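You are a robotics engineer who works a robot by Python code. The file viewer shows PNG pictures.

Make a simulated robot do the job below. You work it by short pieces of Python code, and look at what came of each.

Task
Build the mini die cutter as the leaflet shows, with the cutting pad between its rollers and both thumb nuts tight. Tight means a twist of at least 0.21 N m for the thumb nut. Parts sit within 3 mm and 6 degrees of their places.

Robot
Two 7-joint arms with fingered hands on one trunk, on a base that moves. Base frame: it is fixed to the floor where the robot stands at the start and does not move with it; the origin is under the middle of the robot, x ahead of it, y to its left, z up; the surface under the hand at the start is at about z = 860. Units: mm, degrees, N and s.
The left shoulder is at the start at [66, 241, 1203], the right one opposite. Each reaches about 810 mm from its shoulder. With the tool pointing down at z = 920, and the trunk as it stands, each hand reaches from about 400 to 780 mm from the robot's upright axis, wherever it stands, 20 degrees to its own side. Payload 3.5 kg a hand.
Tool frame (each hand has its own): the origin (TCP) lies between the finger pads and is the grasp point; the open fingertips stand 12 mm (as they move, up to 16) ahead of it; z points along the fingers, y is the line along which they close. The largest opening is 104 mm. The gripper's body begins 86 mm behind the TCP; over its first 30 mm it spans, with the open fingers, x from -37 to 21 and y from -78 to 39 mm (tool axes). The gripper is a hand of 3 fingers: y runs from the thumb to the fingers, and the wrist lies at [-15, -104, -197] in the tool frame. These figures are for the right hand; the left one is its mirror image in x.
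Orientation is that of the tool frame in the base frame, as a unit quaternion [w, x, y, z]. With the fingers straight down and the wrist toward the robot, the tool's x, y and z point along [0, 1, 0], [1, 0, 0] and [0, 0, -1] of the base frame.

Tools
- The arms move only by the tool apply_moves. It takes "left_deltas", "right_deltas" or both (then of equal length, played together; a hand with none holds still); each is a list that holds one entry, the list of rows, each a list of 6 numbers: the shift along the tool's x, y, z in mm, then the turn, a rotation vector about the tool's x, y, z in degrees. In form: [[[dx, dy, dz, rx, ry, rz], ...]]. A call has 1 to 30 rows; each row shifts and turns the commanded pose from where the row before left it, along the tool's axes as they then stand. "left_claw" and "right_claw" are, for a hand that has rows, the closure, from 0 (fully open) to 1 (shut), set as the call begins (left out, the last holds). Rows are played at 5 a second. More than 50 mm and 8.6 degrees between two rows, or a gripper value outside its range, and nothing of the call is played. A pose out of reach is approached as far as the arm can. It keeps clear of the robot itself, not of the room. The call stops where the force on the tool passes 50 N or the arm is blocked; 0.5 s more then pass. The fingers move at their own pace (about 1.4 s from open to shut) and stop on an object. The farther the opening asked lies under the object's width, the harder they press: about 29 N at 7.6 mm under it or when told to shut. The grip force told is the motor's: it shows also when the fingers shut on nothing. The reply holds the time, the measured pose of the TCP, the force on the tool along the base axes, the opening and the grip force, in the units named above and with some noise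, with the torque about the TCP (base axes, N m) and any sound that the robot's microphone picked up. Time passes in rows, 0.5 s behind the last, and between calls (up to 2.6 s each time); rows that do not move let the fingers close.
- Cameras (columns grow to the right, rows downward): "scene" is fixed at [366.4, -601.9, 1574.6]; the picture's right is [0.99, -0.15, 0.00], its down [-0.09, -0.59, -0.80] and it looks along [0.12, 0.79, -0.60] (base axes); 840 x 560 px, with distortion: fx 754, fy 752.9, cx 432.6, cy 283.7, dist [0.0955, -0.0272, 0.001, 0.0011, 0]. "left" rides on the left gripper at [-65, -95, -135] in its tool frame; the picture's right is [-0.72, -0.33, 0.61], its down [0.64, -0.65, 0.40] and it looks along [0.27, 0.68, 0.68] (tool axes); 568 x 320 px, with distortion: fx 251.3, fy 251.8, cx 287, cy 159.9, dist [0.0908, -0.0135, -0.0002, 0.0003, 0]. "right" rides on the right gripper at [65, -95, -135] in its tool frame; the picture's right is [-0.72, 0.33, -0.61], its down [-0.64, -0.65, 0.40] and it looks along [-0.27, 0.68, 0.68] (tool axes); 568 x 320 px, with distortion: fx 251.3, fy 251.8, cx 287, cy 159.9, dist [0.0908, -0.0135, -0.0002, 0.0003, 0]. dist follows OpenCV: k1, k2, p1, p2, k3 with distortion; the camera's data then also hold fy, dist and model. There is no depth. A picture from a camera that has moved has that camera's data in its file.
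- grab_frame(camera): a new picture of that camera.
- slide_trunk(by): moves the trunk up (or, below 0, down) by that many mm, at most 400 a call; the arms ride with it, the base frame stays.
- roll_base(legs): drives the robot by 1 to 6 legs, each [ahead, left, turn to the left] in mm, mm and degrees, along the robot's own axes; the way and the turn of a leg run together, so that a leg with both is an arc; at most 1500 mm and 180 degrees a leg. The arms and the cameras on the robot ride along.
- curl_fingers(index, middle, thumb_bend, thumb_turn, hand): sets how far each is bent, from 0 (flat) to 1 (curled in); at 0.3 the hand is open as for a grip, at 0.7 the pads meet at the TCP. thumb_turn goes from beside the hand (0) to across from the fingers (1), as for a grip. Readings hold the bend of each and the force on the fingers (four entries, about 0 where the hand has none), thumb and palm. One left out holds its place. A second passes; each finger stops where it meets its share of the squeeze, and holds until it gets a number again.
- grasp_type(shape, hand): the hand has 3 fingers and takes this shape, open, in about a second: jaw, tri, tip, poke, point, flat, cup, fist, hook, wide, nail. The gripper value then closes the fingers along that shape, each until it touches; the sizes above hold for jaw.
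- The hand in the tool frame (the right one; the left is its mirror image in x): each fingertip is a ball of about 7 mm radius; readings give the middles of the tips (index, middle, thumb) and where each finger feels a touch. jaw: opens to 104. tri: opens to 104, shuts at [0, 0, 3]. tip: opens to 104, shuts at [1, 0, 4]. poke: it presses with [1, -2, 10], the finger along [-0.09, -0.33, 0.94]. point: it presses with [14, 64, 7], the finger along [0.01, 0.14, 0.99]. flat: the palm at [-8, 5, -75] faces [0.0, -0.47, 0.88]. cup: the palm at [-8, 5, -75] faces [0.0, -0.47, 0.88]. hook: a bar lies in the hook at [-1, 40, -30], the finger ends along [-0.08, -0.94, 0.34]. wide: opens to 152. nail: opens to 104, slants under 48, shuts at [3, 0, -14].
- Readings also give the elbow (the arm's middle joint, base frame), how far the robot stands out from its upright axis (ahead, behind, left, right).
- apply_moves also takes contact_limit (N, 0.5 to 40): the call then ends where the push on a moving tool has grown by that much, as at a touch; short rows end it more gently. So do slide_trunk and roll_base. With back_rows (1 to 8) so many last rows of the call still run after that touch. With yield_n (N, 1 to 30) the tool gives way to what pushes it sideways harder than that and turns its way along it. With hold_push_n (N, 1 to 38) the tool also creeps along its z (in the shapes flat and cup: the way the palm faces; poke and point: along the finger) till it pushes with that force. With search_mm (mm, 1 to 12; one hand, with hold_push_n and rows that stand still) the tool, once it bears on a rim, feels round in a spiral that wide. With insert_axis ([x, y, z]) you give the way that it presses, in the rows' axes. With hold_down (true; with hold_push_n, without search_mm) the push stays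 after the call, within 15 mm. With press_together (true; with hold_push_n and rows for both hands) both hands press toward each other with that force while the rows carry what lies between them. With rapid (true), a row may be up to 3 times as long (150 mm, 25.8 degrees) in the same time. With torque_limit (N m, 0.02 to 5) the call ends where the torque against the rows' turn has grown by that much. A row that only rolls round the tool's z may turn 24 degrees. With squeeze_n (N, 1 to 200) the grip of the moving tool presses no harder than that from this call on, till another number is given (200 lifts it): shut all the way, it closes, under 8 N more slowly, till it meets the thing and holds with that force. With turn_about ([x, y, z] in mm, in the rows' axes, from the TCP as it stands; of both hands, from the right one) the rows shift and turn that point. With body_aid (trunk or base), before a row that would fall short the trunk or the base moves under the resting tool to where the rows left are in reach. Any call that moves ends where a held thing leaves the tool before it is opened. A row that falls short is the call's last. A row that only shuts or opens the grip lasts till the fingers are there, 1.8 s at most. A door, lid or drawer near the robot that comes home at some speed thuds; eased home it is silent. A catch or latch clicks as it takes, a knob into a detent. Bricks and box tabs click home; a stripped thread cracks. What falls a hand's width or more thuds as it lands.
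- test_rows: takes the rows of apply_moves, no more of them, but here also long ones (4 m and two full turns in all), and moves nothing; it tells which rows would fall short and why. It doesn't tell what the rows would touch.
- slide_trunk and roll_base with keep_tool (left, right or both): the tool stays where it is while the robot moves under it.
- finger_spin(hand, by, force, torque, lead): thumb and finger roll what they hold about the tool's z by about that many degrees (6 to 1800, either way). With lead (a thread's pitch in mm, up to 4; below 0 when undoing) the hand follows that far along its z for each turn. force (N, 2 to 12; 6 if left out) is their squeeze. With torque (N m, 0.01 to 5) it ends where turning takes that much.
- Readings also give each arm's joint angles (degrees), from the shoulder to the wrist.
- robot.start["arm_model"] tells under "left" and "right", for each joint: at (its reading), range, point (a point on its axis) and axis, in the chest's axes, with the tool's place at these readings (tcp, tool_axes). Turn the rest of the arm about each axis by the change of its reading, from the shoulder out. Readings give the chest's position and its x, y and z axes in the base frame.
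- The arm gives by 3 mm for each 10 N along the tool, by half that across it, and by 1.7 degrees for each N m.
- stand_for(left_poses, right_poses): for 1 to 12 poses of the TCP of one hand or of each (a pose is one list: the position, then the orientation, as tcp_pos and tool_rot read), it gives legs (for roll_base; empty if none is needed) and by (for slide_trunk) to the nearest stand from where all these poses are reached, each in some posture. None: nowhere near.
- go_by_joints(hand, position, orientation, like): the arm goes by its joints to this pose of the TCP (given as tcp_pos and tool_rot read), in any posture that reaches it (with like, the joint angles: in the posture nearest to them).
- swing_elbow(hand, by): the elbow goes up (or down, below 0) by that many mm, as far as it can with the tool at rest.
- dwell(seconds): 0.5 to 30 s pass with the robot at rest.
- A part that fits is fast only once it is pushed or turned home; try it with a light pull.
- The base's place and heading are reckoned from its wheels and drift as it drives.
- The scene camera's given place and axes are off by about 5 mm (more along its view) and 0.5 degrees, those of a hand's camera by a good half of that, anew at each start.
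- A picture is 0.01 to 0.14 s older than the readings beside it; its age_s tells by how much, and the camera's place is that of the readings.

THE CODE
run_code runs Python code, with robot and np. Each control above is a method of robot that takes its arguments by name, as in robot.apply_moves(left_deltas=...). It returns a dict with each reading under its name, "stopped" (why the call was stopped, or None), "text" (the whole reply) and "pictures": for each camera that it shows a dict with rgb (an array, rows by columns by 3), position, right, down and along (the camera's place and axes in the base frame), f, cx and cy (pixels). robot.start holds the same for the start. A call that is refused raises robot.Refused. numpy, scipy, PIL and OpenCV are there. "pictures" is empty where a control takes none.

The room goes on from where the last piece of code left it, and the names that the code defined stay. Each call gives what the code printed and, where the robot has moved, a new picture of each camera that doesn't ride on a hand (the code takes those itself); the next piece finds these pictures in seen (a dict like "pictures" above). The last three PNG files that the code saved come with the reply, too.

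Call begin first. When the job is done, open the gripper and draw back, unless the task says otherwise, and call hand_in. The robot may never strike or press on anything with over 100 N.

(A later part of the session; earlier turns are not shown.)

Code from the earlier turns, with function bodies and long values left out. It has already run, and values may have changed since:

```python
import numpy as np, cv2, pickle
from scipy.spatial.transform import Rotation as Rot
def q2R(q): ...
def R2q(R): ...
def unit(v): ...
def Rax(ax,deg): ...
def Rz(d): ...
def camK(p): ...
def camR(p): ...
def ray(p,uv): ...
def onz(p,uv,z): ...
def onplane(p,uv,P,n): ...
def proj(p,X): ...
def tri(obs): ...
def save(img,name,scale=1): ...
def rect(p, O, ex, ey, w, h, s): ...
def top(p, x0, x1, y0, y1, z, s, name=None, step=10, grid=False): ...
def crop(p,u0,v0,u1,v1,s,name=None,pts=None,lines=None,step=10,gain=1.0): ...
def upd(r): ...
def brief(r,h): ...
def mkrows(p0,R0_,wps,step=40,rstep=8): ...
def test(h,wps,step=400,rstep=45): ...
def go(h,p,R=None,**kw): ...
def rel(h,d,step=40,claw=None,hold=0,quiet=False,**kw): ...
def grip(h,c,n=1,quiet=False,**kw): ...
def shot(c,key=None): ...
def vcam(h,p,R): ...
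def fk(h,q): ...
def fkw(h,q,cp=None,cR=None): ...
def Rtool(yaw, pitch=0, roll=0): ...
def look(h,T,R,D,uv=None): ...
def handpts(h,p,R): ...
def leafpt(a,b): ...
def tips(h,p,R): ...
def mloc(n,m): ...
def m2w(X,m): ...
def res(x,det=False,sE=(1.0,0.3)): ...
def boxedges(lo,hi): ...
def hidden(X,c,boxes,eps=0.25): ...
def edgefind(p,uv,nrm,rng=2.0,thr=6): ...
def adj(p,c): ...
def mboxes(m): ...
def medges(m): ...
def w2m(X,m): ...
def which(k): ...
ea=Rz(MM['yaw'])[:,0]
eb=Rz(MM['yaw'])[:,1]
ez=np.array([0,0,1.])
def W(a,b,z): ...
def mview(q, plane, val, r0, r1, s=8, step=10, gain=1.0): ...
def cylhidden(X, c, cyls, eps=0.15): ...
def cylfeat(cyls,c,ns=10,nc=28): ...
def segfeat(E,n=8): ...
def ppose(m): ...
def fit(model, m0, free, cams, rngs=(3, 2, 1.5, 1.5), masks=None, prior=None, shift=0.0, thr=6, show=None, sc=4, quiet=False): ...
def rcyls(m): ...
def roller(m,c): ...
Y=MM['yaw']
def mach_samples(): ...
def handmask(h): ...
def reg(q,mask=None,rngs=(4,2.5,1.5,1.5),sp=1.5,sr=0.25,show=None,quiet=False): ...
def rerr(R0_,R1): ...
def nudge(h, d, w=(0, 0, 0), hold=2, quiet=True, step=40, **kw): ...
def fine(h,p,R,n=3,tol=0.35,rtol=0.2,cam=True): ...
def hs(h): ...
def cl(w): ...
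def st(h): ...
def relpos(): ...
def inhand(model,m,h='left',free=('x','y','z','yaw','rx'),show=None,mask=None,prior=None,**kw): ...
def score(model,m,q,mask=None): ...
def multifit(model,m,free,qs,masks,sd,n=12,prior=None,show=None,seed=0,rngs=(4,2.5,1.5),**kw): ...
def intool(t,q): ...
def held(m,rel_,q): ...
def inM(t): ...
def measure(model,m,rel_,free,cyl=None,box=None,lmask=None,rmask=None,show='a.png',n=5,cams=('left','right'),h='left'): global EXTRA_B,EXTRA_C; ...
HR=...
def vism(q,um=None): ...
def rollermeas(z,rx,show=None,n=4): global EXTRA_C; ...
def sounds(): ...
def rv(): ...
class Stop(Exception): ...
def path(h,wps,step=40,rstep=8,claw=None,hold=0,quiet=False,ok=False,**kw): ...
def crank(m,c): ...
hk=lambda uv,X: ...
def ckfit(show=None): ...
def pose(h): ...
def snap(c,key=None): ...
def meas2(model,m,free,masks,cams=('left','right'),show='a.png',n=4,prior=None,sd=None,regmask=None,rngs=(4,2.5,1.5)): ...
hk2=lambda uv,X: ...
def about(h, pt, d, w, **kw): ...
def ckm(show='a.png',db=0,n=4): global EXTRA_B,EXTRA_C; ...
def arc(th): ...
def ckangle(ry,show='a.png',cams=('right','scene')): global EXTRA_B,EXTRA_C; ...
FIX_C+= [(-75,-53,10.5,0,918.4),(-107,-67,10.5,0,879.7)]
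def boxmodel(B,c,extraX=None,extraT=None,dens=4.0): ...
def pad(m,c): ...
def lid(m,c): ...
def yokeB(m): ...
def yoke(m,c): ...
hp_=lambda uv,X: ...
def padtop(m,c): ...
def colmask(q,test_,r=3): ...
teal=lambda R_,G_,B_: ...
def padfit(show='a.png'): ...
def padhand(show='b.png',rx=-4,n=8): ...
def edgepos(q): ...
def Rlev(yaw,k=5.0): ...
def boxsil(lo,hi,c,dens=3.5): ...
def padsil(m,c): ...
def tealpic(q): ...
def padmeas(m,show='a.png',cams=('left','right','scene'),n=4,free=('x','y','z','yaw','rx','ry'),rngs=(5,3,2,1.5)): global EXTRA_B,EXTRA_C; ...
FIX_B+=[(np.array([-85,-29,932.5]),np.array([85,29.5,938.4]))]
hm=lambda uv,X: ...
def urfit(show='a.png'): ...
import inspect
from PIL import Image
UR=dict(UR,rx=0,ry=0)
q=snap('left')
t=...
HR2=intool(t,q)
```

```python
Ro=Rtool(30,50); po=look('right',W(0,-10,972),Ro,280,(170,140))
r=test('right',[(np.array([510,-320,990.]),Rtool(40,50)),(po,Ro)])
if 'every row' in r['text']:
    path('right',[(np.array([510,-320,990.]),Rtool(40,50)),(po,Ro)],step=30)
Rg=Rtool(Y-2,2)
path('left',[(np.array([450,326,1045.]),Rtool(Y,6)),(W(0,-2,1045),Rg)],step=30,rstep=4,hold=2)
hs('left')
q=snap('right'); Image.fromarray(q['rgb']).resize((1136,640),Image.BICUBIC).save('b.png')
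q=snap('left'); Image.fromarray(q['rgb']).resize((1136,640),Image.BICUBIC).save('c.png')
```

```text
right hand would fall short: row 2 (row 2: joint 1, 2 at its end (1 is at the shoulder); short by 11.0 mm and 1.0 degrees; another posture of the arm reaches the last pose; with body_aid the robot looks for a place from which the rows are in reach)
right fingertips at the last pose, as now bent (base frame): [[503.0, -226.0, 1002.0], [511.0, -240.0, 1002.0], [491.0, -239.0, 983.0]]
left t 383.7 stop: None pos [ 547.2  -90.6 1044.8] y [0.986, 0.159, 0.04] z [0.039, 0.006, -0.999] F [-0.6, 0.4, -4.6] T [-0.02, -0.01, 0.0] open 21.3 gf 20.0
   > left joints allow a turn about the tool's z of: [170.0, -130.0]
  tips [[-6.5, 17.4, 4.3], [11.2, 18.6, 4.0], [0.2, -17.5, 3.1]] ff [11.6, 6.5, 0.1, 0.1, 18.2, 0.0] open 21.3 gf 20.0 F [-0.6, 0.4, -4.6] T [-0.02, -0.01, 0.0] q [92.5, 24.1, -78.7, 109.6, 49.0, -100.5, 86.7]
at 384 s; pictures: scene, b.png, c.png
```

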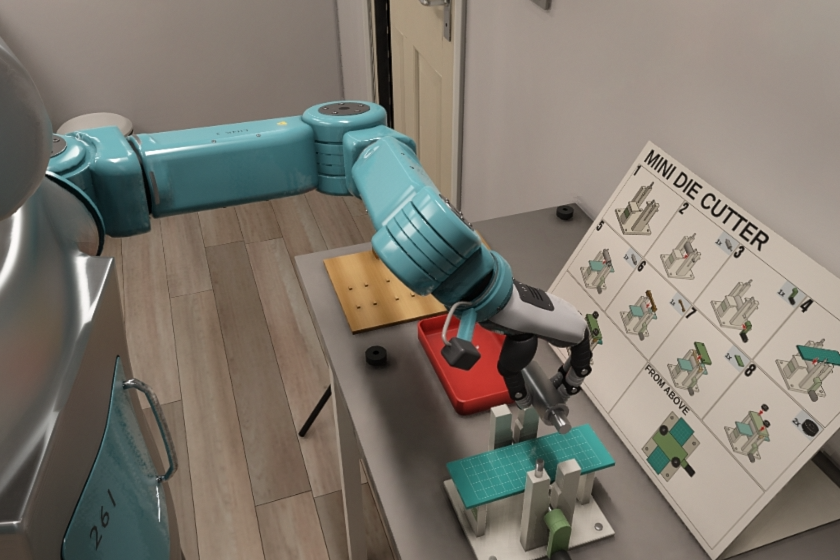

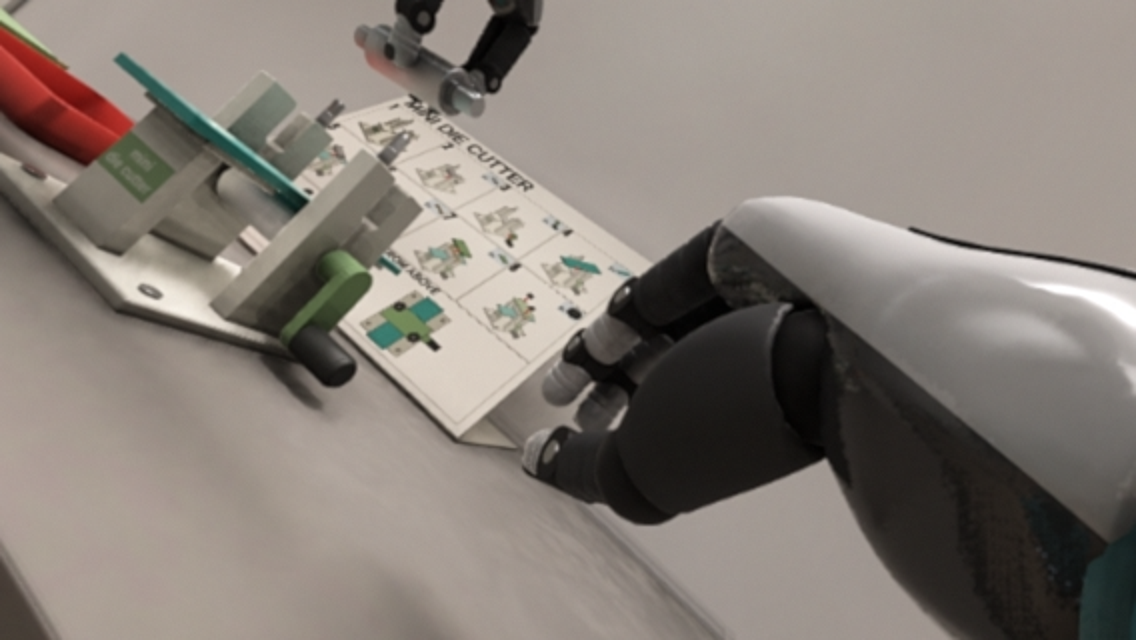

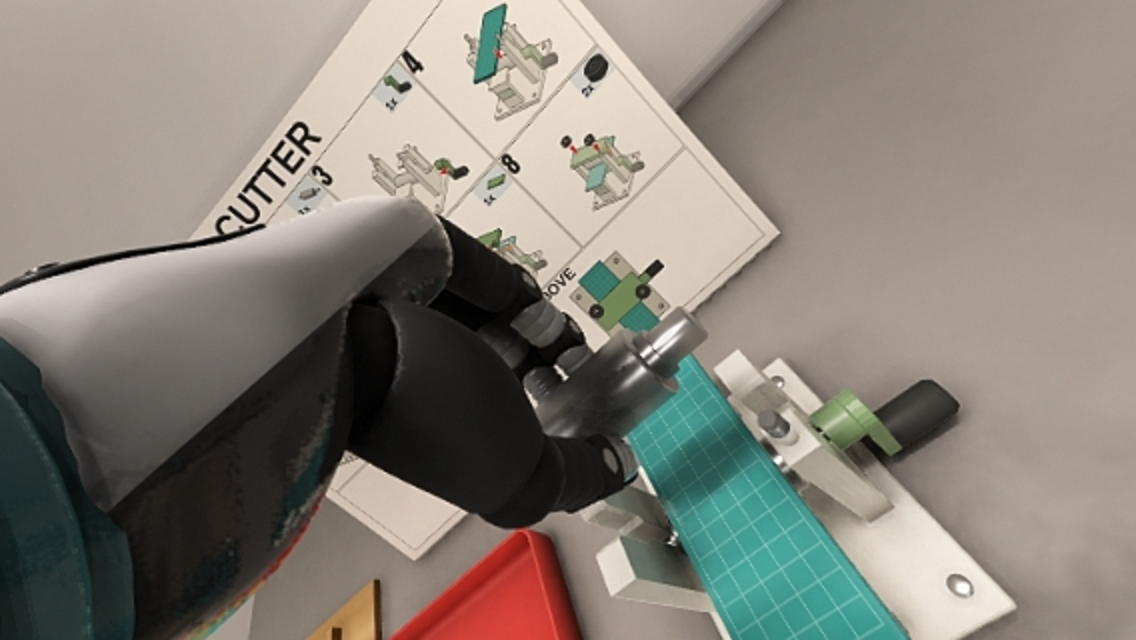

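```python
q=snap('left'); m=held(UR,HR2,q); m['ry']=0
t=fit(roller,m,['x','y','z','yaw','rx'],[q],masks=[hm],prior=dict(x=3,y=3,z=3,yaw=2,rx=2),rngs=(6,4,3,2,1.5),show='b.png')
HR2=intool(t,q)
t,qs=measure(roller,UR,HR2,['x','y','z','yaw','rx'],cyl=rcyls(UR),lmask=hm,cams=('left','right','scene'))
HR2=intool(t,qs[0])
```

```text
cam 0 127 med 0.31 []
{'x': (548.14, 0.49), 'y': (-89.68, 0.19), 'z': (1043.32, 0.72), 'yaw': (11.28, 0.38), 'rx': (-0.87, 0.48)}
in tool [2.56 0.47 1.28] rot [-0.72  2.39  2.02]
in frame: a 3.24 b 1.47 z 1043.32 yaw 0.16 rx -0.87 ry 0.00
reg n 211 med 0.12 [ 1.03  0.12 -0.75 -0.02 -0.03 -0.11] shift at machine (a,b,z) [-0.98 -0.82 -0.2 ]
reg n 236 med 0.23 [ 2.09 -1.06 -2.2   0.14  0.07  0.1 ] shift at machine (a,b,z) [-1.78 -1.8   0.8 ]
reg n 270 med 0.2 [0.25 0.35 0.8  0.02 0.02 0.05] shift at machine (a,b,z) [ 0.16  0.31 -0.86]
score 0.55
  cam 0 129 med 0.3 []
  cam 1 151 med 0.38 []
  cam 2 138 med 0.44 []
{'x': (547.4, 0.07), 'y': (-91.09, 0.05), 'z': (1043.15, 0.07), 'yaw': (10.28, 0.1), 'rx': (-2.01, 0.09)}
in frame: a 2.24 b 0.24 z 1043.15 yaw -0.84 rx -2.01 ry 0.00
in tool [ 1.29 -0.5   1.41] rot [-1.88  2.39  1.05]
at 384 s; pictures: b.png, a.png
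```

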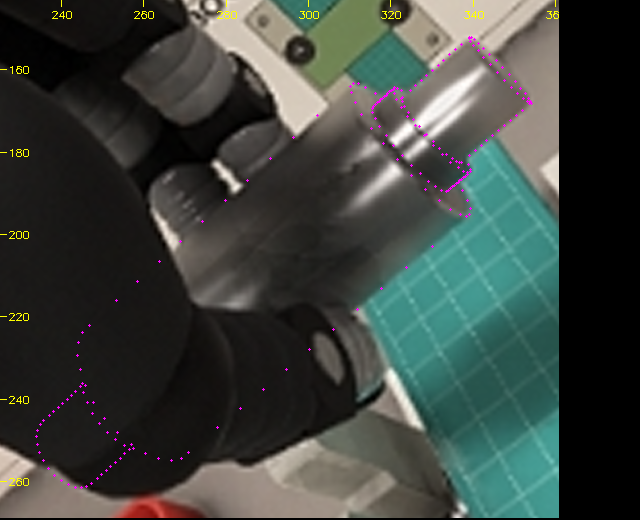

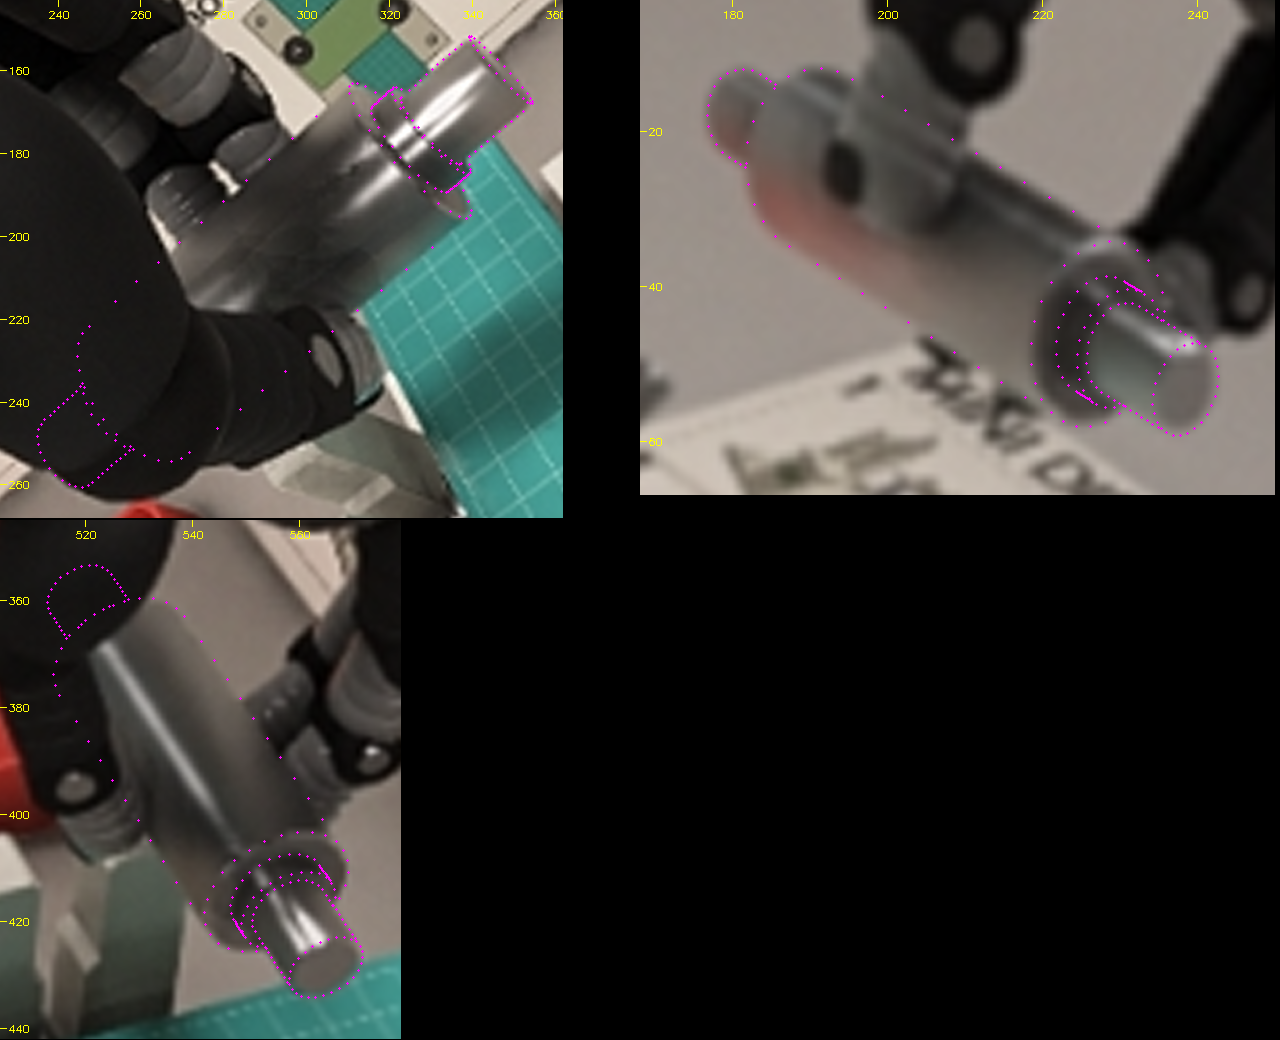

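```python
def align(t,z,a=0,b=0,step=12,gain=1.0,ry=False,yaw=None,**kw):
    o=np.array([t['x'],t['y'],t['z']]); d=W(a,b,z)-o
    w=gain*(-t.get('rx',0)*ea+((Y if yaw is None else yaw)-t['yaw'])*ez-(t.get('ry',0)*eb if ry else 0))
    p,R=pose('left'); Rw=Rot.from_rotvec(np.radians(w)).as_matrix()
    dd=d+Rw@(p-o)-(p-o)
    print('align d',dd,'w',w)
    return nudge('left',dd,w,step=step,**kw)
align(t,993,contact_limit=3,quiet=False)
t,qs=measure(roller,UR,HR2,['x','y','z','yaw','rx'],cyl=rcyls(UR),lmask=hm,cams=('left','right','scene'))
HR2=intool(t,qs[0])
```

```text
align d [ -2.13  -0.73 -50.17] w [1.97 0.39 0.84]
left t 386.2 stop: None pos [544.  -91.2 993.7] y [0.984, 0.177, 0.03] z [0.023, 0.043, -0.999] F [0.6, -0.3, -3.9] T [-0.01, -0.01, -0.03] open 21.2 gf 19.7
   > left joints allow a turn about the tool's z of: [180.0, -110.0]
in frame: a -2.44 b 0.07 z 992.81 yaw 0.17 rx 0.10 ry 0.57
reg n 159 med 0.12 [ 1.33 -0.5   0.71  0.06 -0.   -0.  ] shift at machine (a,b,z) [ 0.22 -0.93 -1.17]
reg n 243 med 0.25 [ 1.53 -0.25 -1.71  0.03  0.03  0.02] shift at machine (a,b,z) [-1.43 -1.5   0.64]
reg n 214 med 0.19 [0.05 0.25 0.62 0.03 0.03 0.09] shift at machine (a,b,z) [ 0.03  0.2  -0.72]
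score 0.61
  cam 0 123 med 0.37 []
  cam 1 110 med 0.27 []
  cam 2 128 med 0.33 []
{'x': (544.0, 0.07), 'y': (-91.25, 0.06), 'z': (992.44, 0.07), 'yaw': (9.88, 0.1), 'rx': (0.85, 0.09)}
in frame: a -1.12 b 0.73 z 992.44 yaw -1.24 rx 0.85 ry 0.00
in tool [1.96 0.8  1.85] rot [-1.16  1.79 -0.36]
at 386 s; pictures: scene, a.png
```

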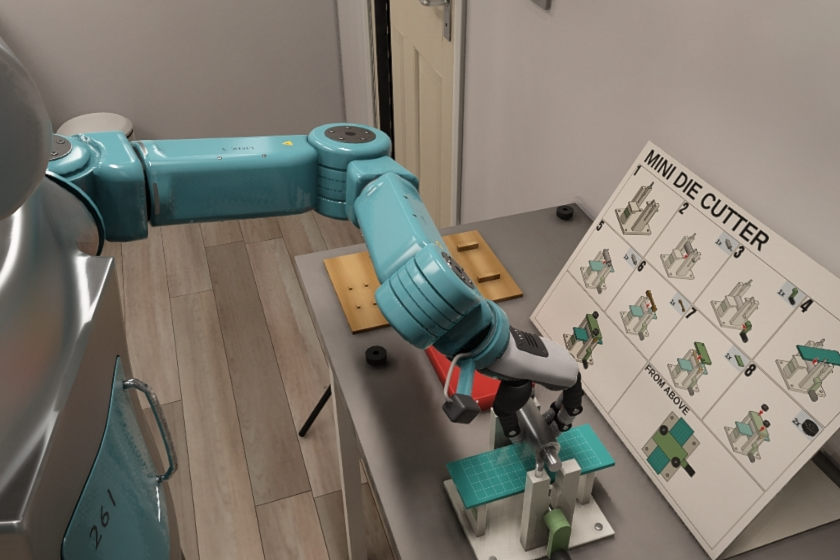

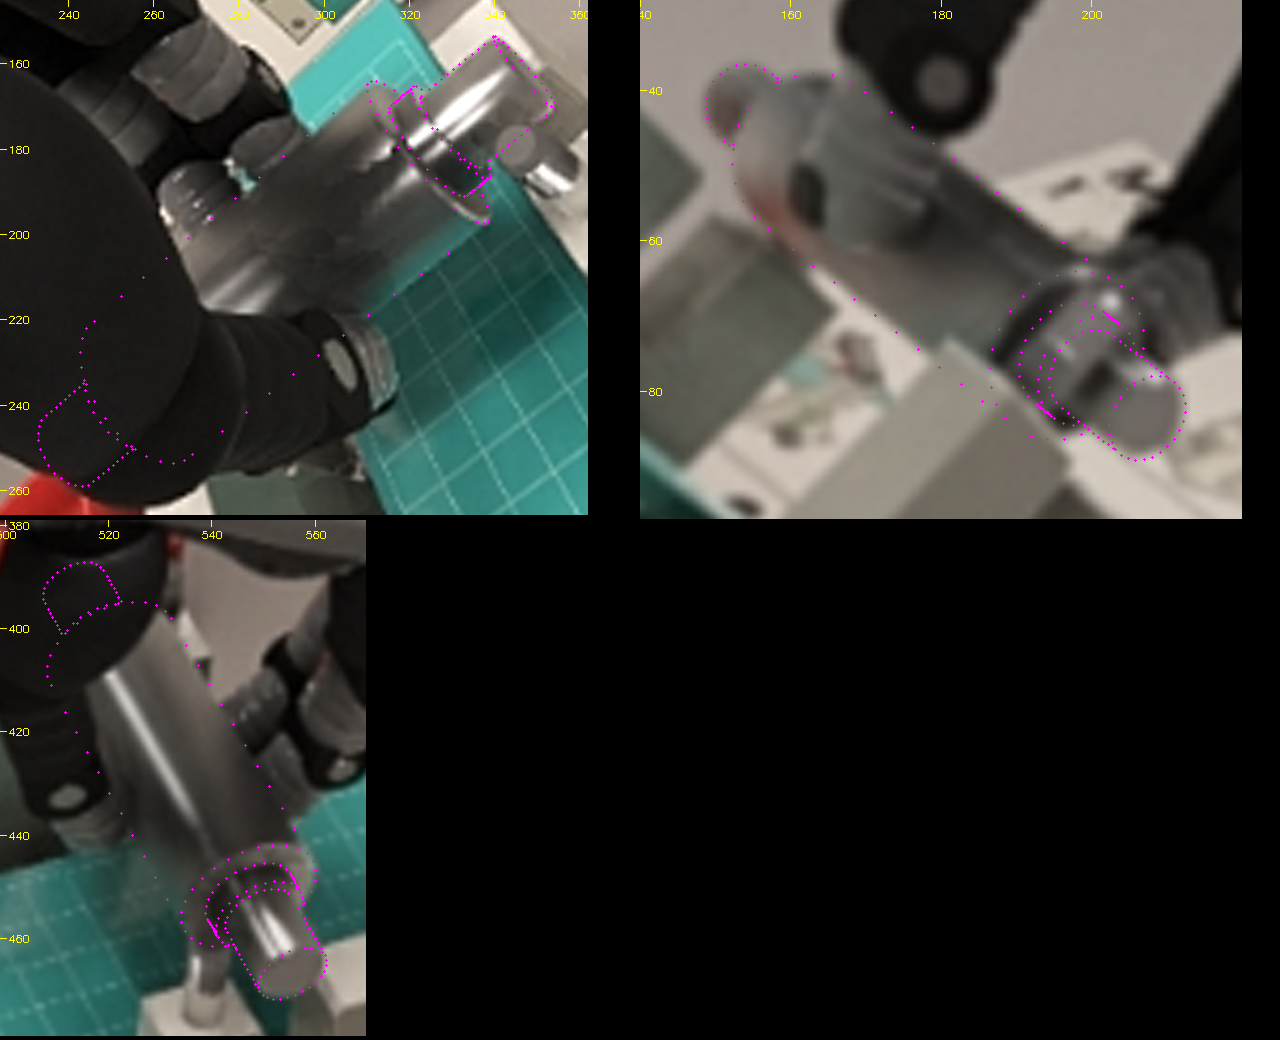

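```python
align(t,986.5,gain=0.8,step=4,contact_limit=2.5,quiet=False)
t,qs=measure(roller,UR,HR2,['x','y','z','yaw','rx'],cyl=rcyls(UR),lmask=hm,cams=('left','right','scene'))
HR2=intool(t,qs[0])
```

```text
align d [ 1.26 -0.49 -5.92] w [-0.66 -0.13  0.99]
left t 387.2 stop: None pos [546.1 -90.6 988.2] y [0.981, 0.19, 0.032] z [0.027, 0.03, -0.999] F [-0.6, 0.0, -3.7] T [0.01, 0.01, 0.03] open 21.2 gf 20.3
   > left joints allow a turn about the tool's z of: [180.0, -110.0]
in frame: a 2.85 b 0.33 z 986.29 yaw -0.38 rx 0.09 ry 0.00
reg n 158 med 0.13 [ 1.85  0.15 -0.49  0.02 -0.11  0.01] shift at machine (a,b,z) [-1.21 -1.59 -1.15]
reg n 225 med 0.27 [ 1.32 -0.21 -1.36  0.03  0.04  0.01] shift at machine (a,b,z) [-1.15 -1.24  0.55]
reg n 217 med 0.2 [-0.09  0.27  0.73  0.02  0.    0.05] shift at machine (a,b,z) [ 0.1   0.27 -0.76]
score 0.56
  cam 0 118 med 0.53 []
  cam 1 91 med 0.32 []
  cam 2 126 med 0.31 []
{'x': (546.96, 0.08), 'y': (-91.24, 0.07), 'z': (986.09, 0.08), 'yaw': (10.65, 0.1), 'rx': (0.56, 0.12)}
in frame: a 1.78 b 0.18 z 986.09 yaw -0.47 rx 0.56 ry 0.00
in tool [ 1.8  -0.28  2.02] rot [-0.69  1.78 -0.47]
at 387 s; pictures: scene, a.png
```

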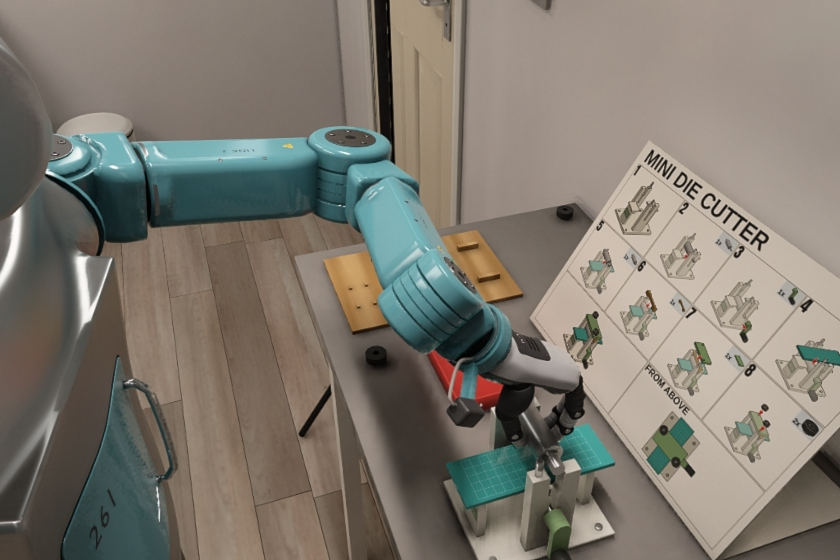

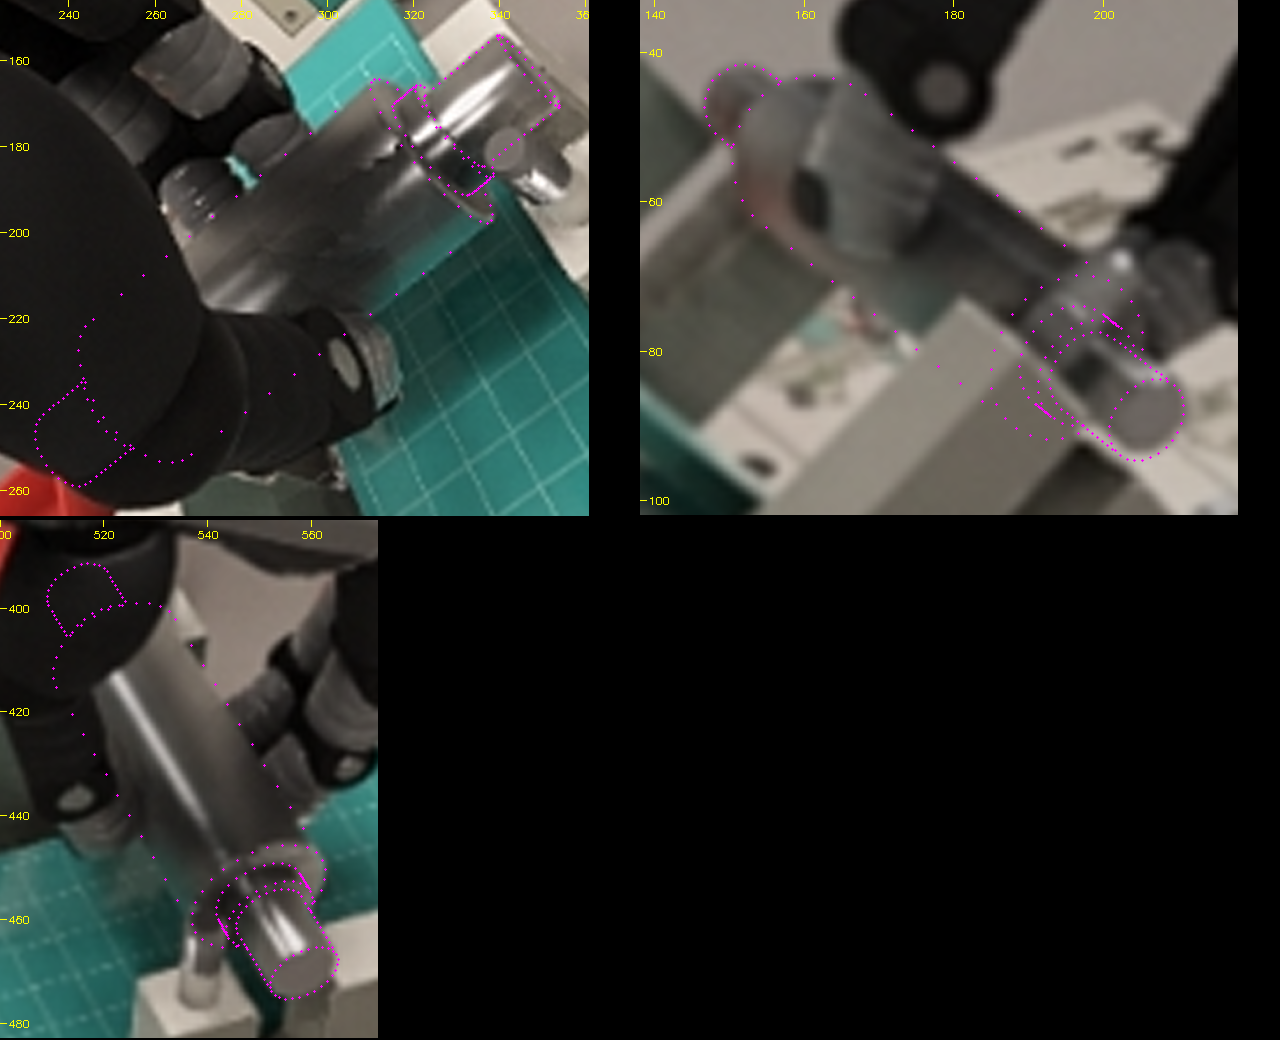

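```python
align(t,983.5,a=0.4,gain=0.8,step=2,contact_limit=2.5,quiet=False)
t,qs=measure(roller,UR,HR2,['x','y','z','yaw','rx'],cyl=rcyls(UR),lmask=hm,cams=('left','right','scene'))
HR2=intool(t,qs[0])
```

```text
align d [-1.32 -0.43 -2.59] w [-0.44 -0.09  0.38]
left t 388.2 stop: None pos [545.1 -93.5 984.8] y [0.979, 0.198, 0.039] z [0.034, 0.026, -0.999] F [-0.3, 0.1, -4.3] T [-0.01, 0.01, 0.0] open 21.2 gf 20.0
   > left joints allow a turn about the tool's z of: [180.0, -110.0]
in frame: a -2.31 b -1.13 z 982.39 yaw -0.07 rx 0.37 ry -0.42
reg n 154 med 0.14 [ 0.25 -1.27  0.22  0.02 -0.03  0.09] shift at machine (a,b,z) [ 0.81 -1.03  0.11]
reg n 212 med 0.29 [ 0.81 -0.15 -0.18  0.05  0.11 -0.02] shift at machine (a,b,z) [-0.31 -0.33  0.08]
reg n 206 med 0.19 [-0.09  0.53  0.78  0.01  0.01  0.07] shift at machine (a,b,z) [ 0.1   0.29 -0.88]
score 0.56
  cam 0 107 med 0.42 []
  cam 1 85 med 0.29 []
  cam 2 104 med 0.38 []
{'x': (545.3, 0.08), 'y': (-92.16, 0.07), 'z': (982.83, 0.08), 'yaw': (11.22, 0.12), 'rx': (0.08, 0.13)}
in frame: a -0.02 b -0.41 z 982.83 yaw 0.10 rx 0.08 ry 0.00
in tool [2.5  2.02 1.68] rot [-0.97  2.21 -0.29]
at 388 s; pictures: scene, a.png
```

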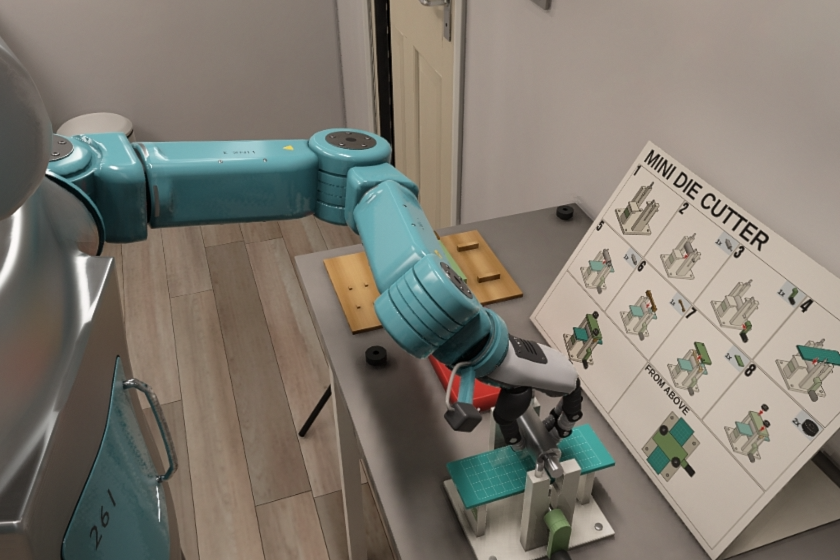

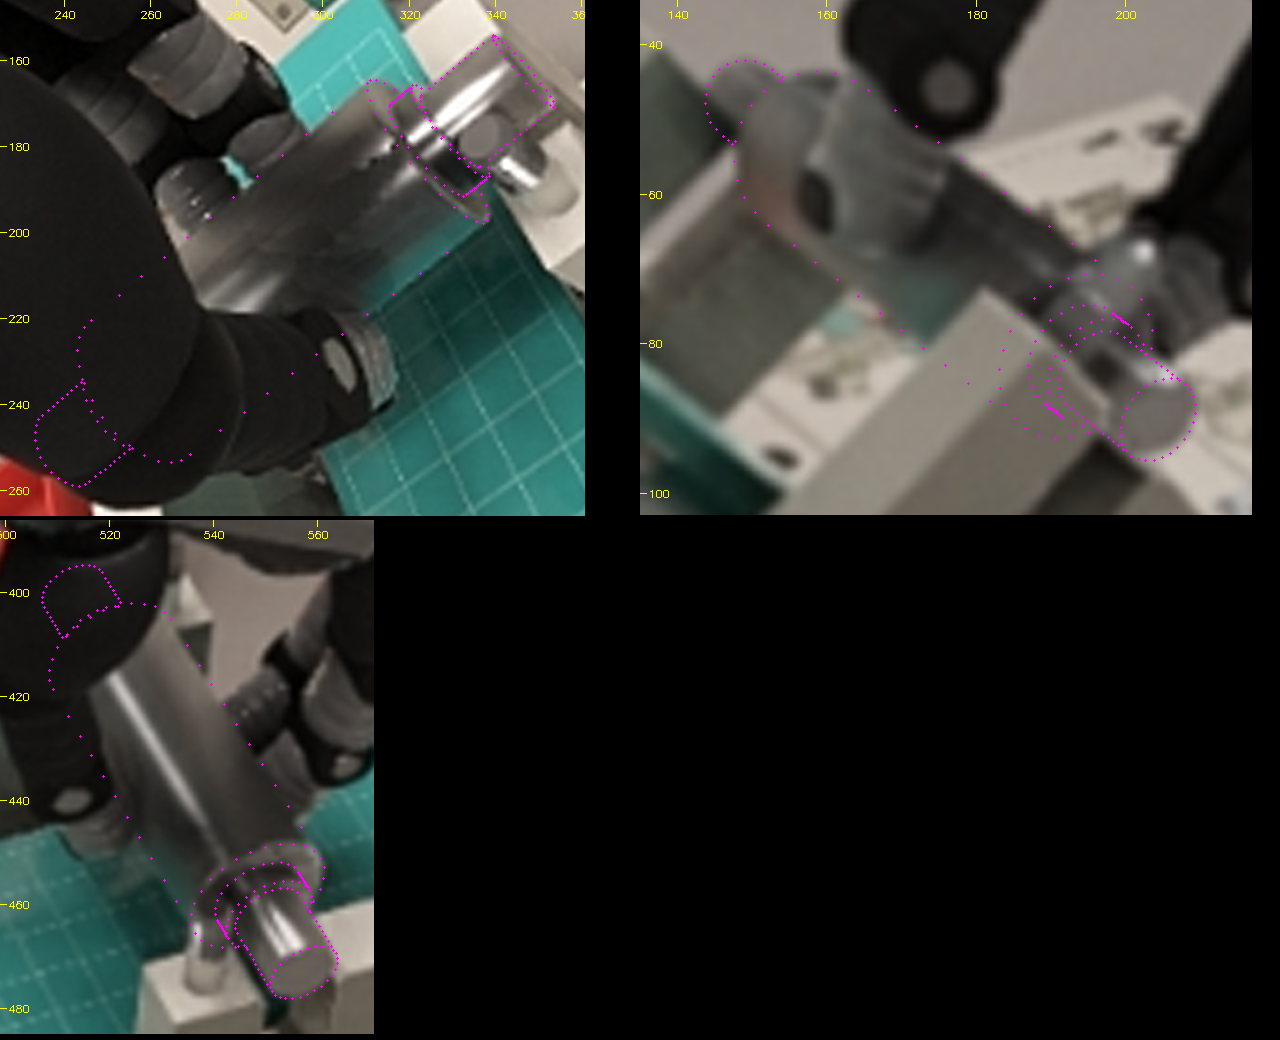

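```python
HR2=(np.array([1.9,0.5,1.8]),HR2[1])
nudge('left',np.array([0,0,-12])+0.3*eb,step=2,contact_limit=2.5,quiet=False)
hs('left')
t,qs=measure(roller,UR,HR2,['x','y','z','yaw','rx'],cyl=rcyls(UR),lmask=hm,cams=('left','right','scene'))
_=intool(t,qs[0])
```

```text
left t 390.2 stop: None pos [546.3 -93.4 972. ] y [0.979, 0.198, 0.039] z [0.034, 0.026, -0.999] F [0.7, -0.4, -3.2] T [-0.03, 0.05, -0.01] open 21.3 gf 20.3
   > left joints allow a turn about the tool's z of: [190.0, -110.0]
  tips [[-6.5, 17.4, 4.3], [11.2, 18.6, 4.0], [1.0, -18.0, 3.0]] ff [10.6, 7.7, 0.0, 0.0, 18.7, 0.0] open 21.3 gf 20.3 F [0.7, -0.4, -3.2] T [-0.03, 0.05, -0.01] q [86.2, 22.8, -85.0, 108.3, 41.3, -97.8, 91.8]
in frame: a 0.27 b -1.81 z 971.07 yaw 0.04 rx 0.03 ry -0.00
reg n 149 med 0.1 [ 0.55  0.11 -0.27  0.06  0.04  0.02] shift at machine (a,b,z) [-0.55 -0.2  -0.21]
reg n 196 med 0.27 [ 1.24 -0.28 -0.98  0.11  0.09 -0.08] shift at machine (a,b,z) [-0.78 -1.04  0.34]
reg n 212 med 0.21 [0.28 0.44 0.33 0.   0.04 0.07] shift at machine (a,b,z) [ 0.01  0.07 -0.53]
score 0.59
  cam 0 81 med 0.45 []
  cam 1 73 med 0.27 []
  cam 2 89 med 0.39 []
{'x': (545.59, 0.09), 'y': (-92.34, 0.08), 'z': (971.02, 0.09), 'yaw': (10.79, 0.14), 'rx': (-0.91, 0.13)}
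in frame: a 0.23 b -0.65 z 971.02 yaw -0.33 rx -0.91 ry 0.00
in tool [3.06 0.46 1.87] rot [-1.91  2.22 -0.64]
at 390 s; pictures: scene, a.png
```

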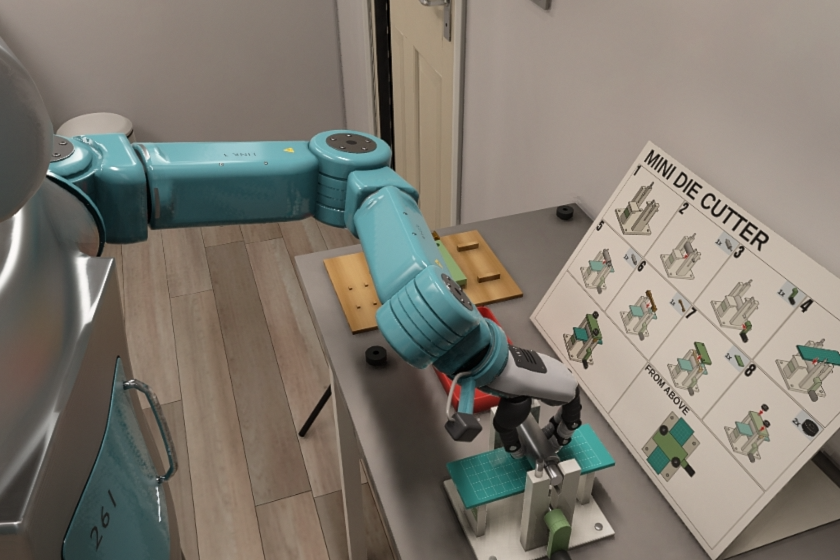

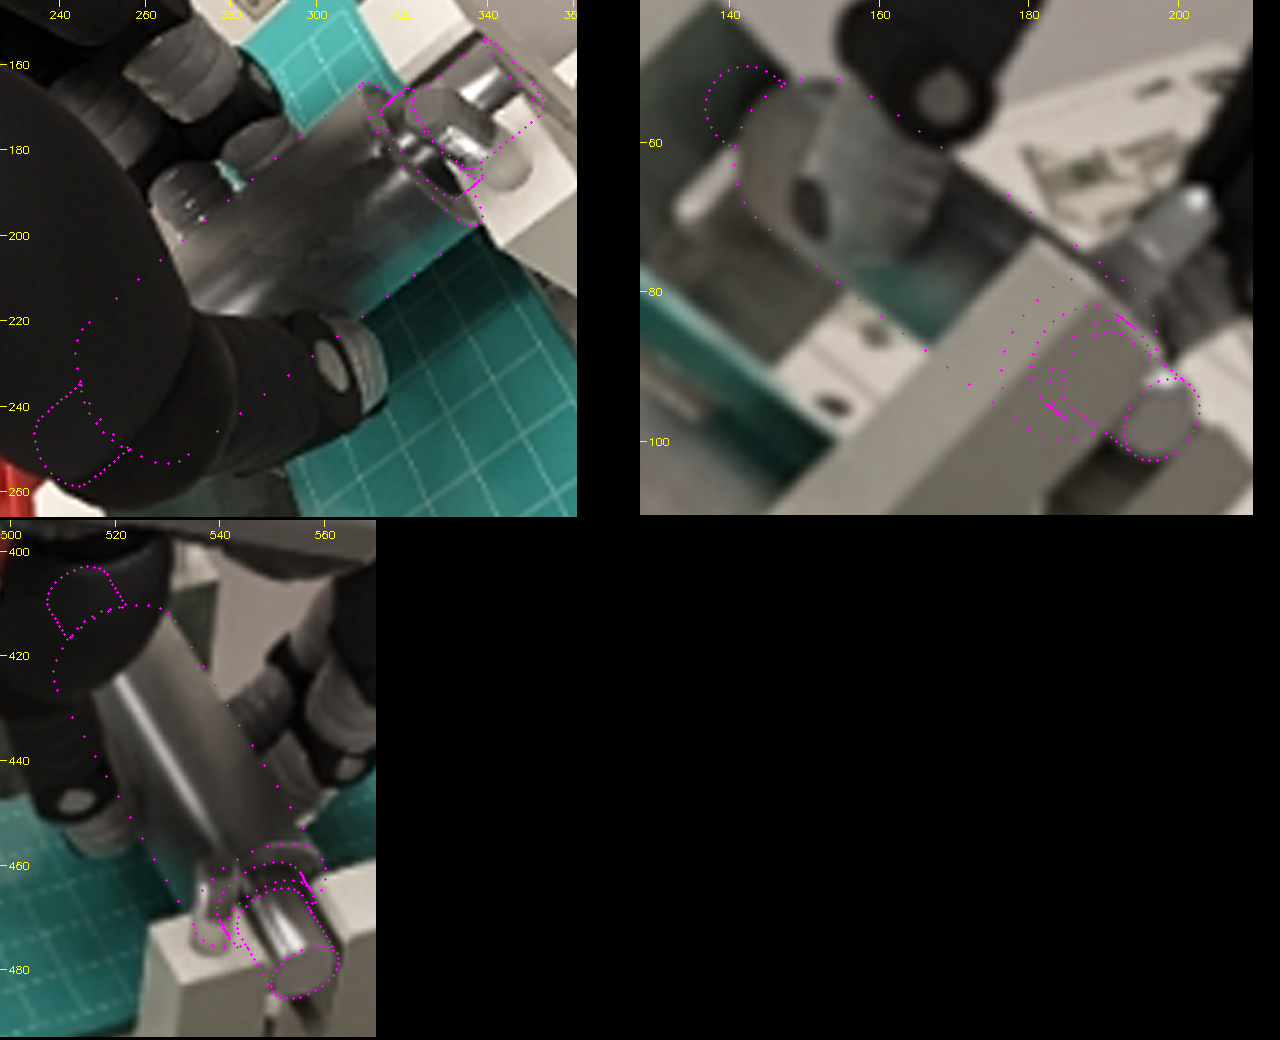

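```python
nudge('left',np.array([0,0,-15])+0.4*eb-0.2*ea,step=2,contact_limit=2.5,quiet=False)
hs('left')
t,qs=measure(roller,UR,HR2,['x','y','z','yaw','rx'],cyl=rcyls(UR),lmask=hm,cams=('left','right','scene'))
_=intool(t,qs[0])
```

```text
left t 392.4 stop: None pos [544.5 -92.9 957.9] y [0.979, 0.201, 0.039] z [0.034, 0.026, -0.999] F [-0.1, 1.7, -3.2] T [-0.01, -0.01, 0.04] open 21.3 gf 19.9
   > left joints allow a turn about the tool's z of: [190.0, -110.0]
  tips [[-6.5, 17.4, 4.3], [10.3, 19.4, 3.7], [1.0, -18.0, 3.0]] ff [10.6, 8.0, 0.1, 0.0, 18.6, 0.1] open 21.3 gf 19.9 F [-0.1, 1.7, -3.2] T [-0.01, -0.01, 0.04] q [84.7, 22.8, -86.0, 107.8, 39.5, -96.7, 92.3]
in frame: a -0.24 b 0.19 z 955.86 yaw 0.26 rx 0.04 ry 0.02
reg n 151 med 0.16 [ 1.38 -1.11 -0.03  0.02 -0.14 -0.04] shift at machine (a,b,z) [ 0.12 -1.96 -0.67]
reg n 214 med 0.28 [ 2.33 -0.88 -1.36  0.19  0.2   0.04] shift at machine (a,b,z) [-1.2 -1.5  0.4]
reg n 235 med 0.22 [0.17 0.45 0.82 0.01 0.01 0.02] shift at machine (a,b,z) [ 0.22  0.3  -0.88]
score 0.52
  cam 0 34 med 0.28 []
  cam 1 57 med 0.23 []
  cam 2 66 med 0.3 []
{'x': (545.15, 0.1), 'y': (-92.41, 0.08), 'z': (956.56, 0.12), 'yaw': (10.46, 0.15), 'rx': (-3.15, 0.16)}
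in frame: a -0.22 b -0.63 z 956.56 yaw -0.65 rx -3.15 ry 0.00
in tool [1.1  0.55 1.08] rot [-4.18  2.22 -1.14]
at 392 s; pictures: scene, a.png
```

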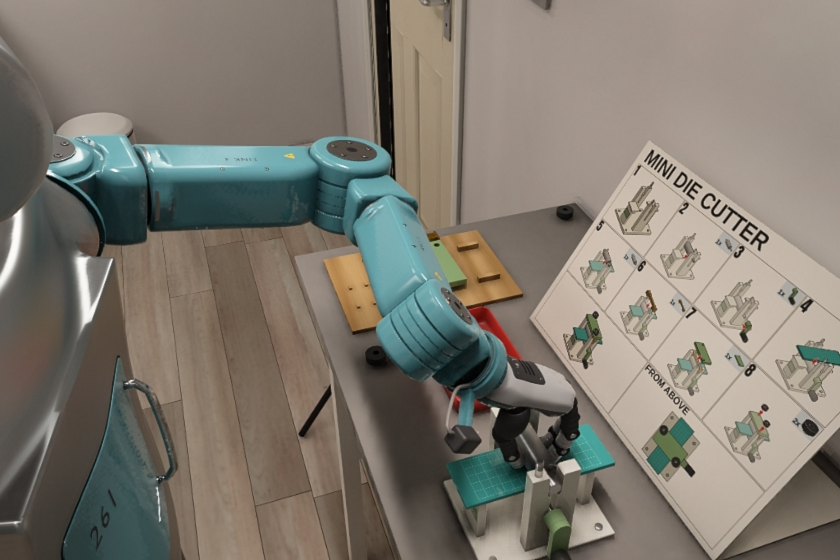

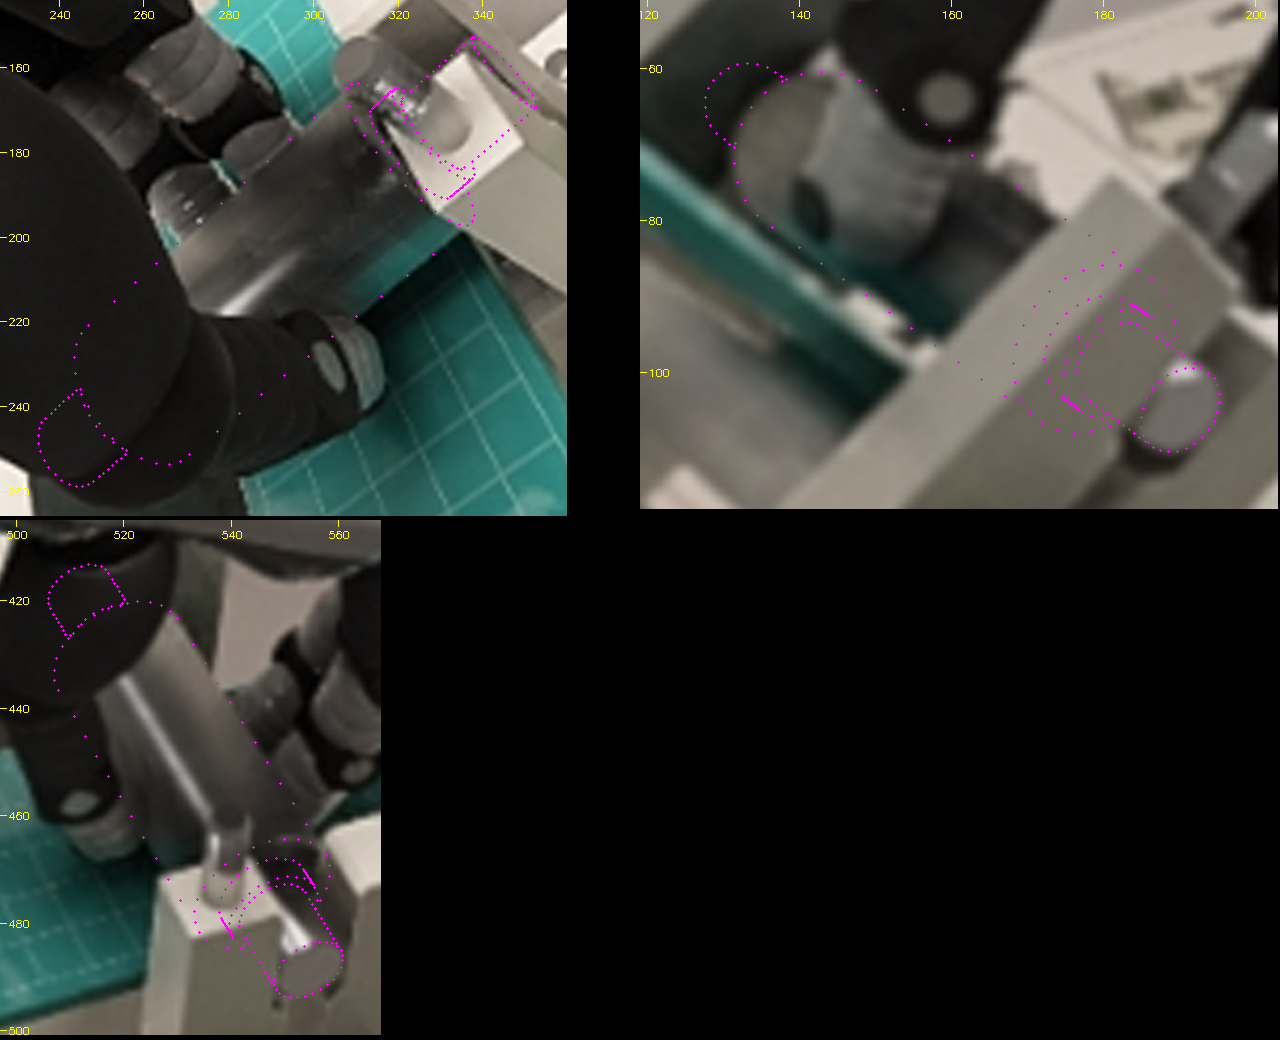

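```python
nudge('left',0.8*eb,step=2,hold=2,quiet=False)
nudge('left',np.array([0,0,-4.2]),step=1.05,hold=3,contact_limit=3.5,quiet=False)
hs('left')
t,qs=measure(roller,dict(UR),(HR2[0],HR2[1]),['x','y','z','yaw','rx'],cyl=rcyls(UR),lmask=hm,cams=('left','right','scene'))
_=intool(t,qs[0])
```

```text
left t 393.1 stop: None pos [544.3 -92.6 957.6] y [0.979, 0.198, 0.039] z [0.034, 0.026, -0.999] F [2.3, 1.1, -3.5] T [-0.02, -0.04, -0.06] open 21.7 gf 20.3
   > left joints allow a turn about the tool's z of: [190.0, -110.0]
left t 394.9 stop: None pos [544.8 -92.6 953.8] y [0.979, 0.198, 0.039] z [0.034, 0.026, -0.999] F [0.8, -0.1, -3.2] T [0.03, 0.0, -0.02] open 21.9 gf 19.8
   > left joints allow a turn about the tool's z of: [190.0, -110.0]
  tips [[-6.5, 17.4, 4.3], [11.0, 18.4, 3.7], [-0.1, -18.3, 3.4]] ff [11.0, 8.4, 0.0, 0.0, 18.7, 0.1] open 21.9 gf 19.8 F [0.8, -0.1, -3.2] T [0.03, 0.0, -0.02] q [84.3, 22.9, -86.1, 107.8, 39.1, -96.4, 92.2]
in frame: a 0.32 b -1.23 z 952.81 yaw -0.00 rx 0.08 ry -0.05
reg n 146 med 0.18 [ 0.33  0.18 -0.06  0.09 -0.05  0.02] shift at machine (a,b,z) [-0.51 -0.08 -0.43]
reg n 219 med 0.27 [ 1.78 -0.18 -1.48  0.07  0.1  -0.05] shift at machine (a,b,z) [-1.3  -1.53  0.59]
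reg n 236 med 0.21 [ 0.13  0.41  0.68 -0.   -0.   -0.01] shift at machine (a,b,z) [ 0.22  0.23 -0.73]
score 0.56
  cam 0 39 med 0.51 []
  cam 1 61 med 0.29 []
  cam 2 74 med 0.33 []
{'x': (545.08, 0.11), 'y': (-92.27, 0.09), 'z': (953.65, 0.13), 'yaw': (10.35, 0.15), 'rx': (-0.38, 0.17)}
in frame: a -0.26 b -0.47 z 953.65 yaw -0.77 rx -0.38 ry 0.00
in tool [ 2.67 -0.05  0.96] rot [-1.44  2.26 -1.05]
at 395 s; pictures: scene, a.png
```

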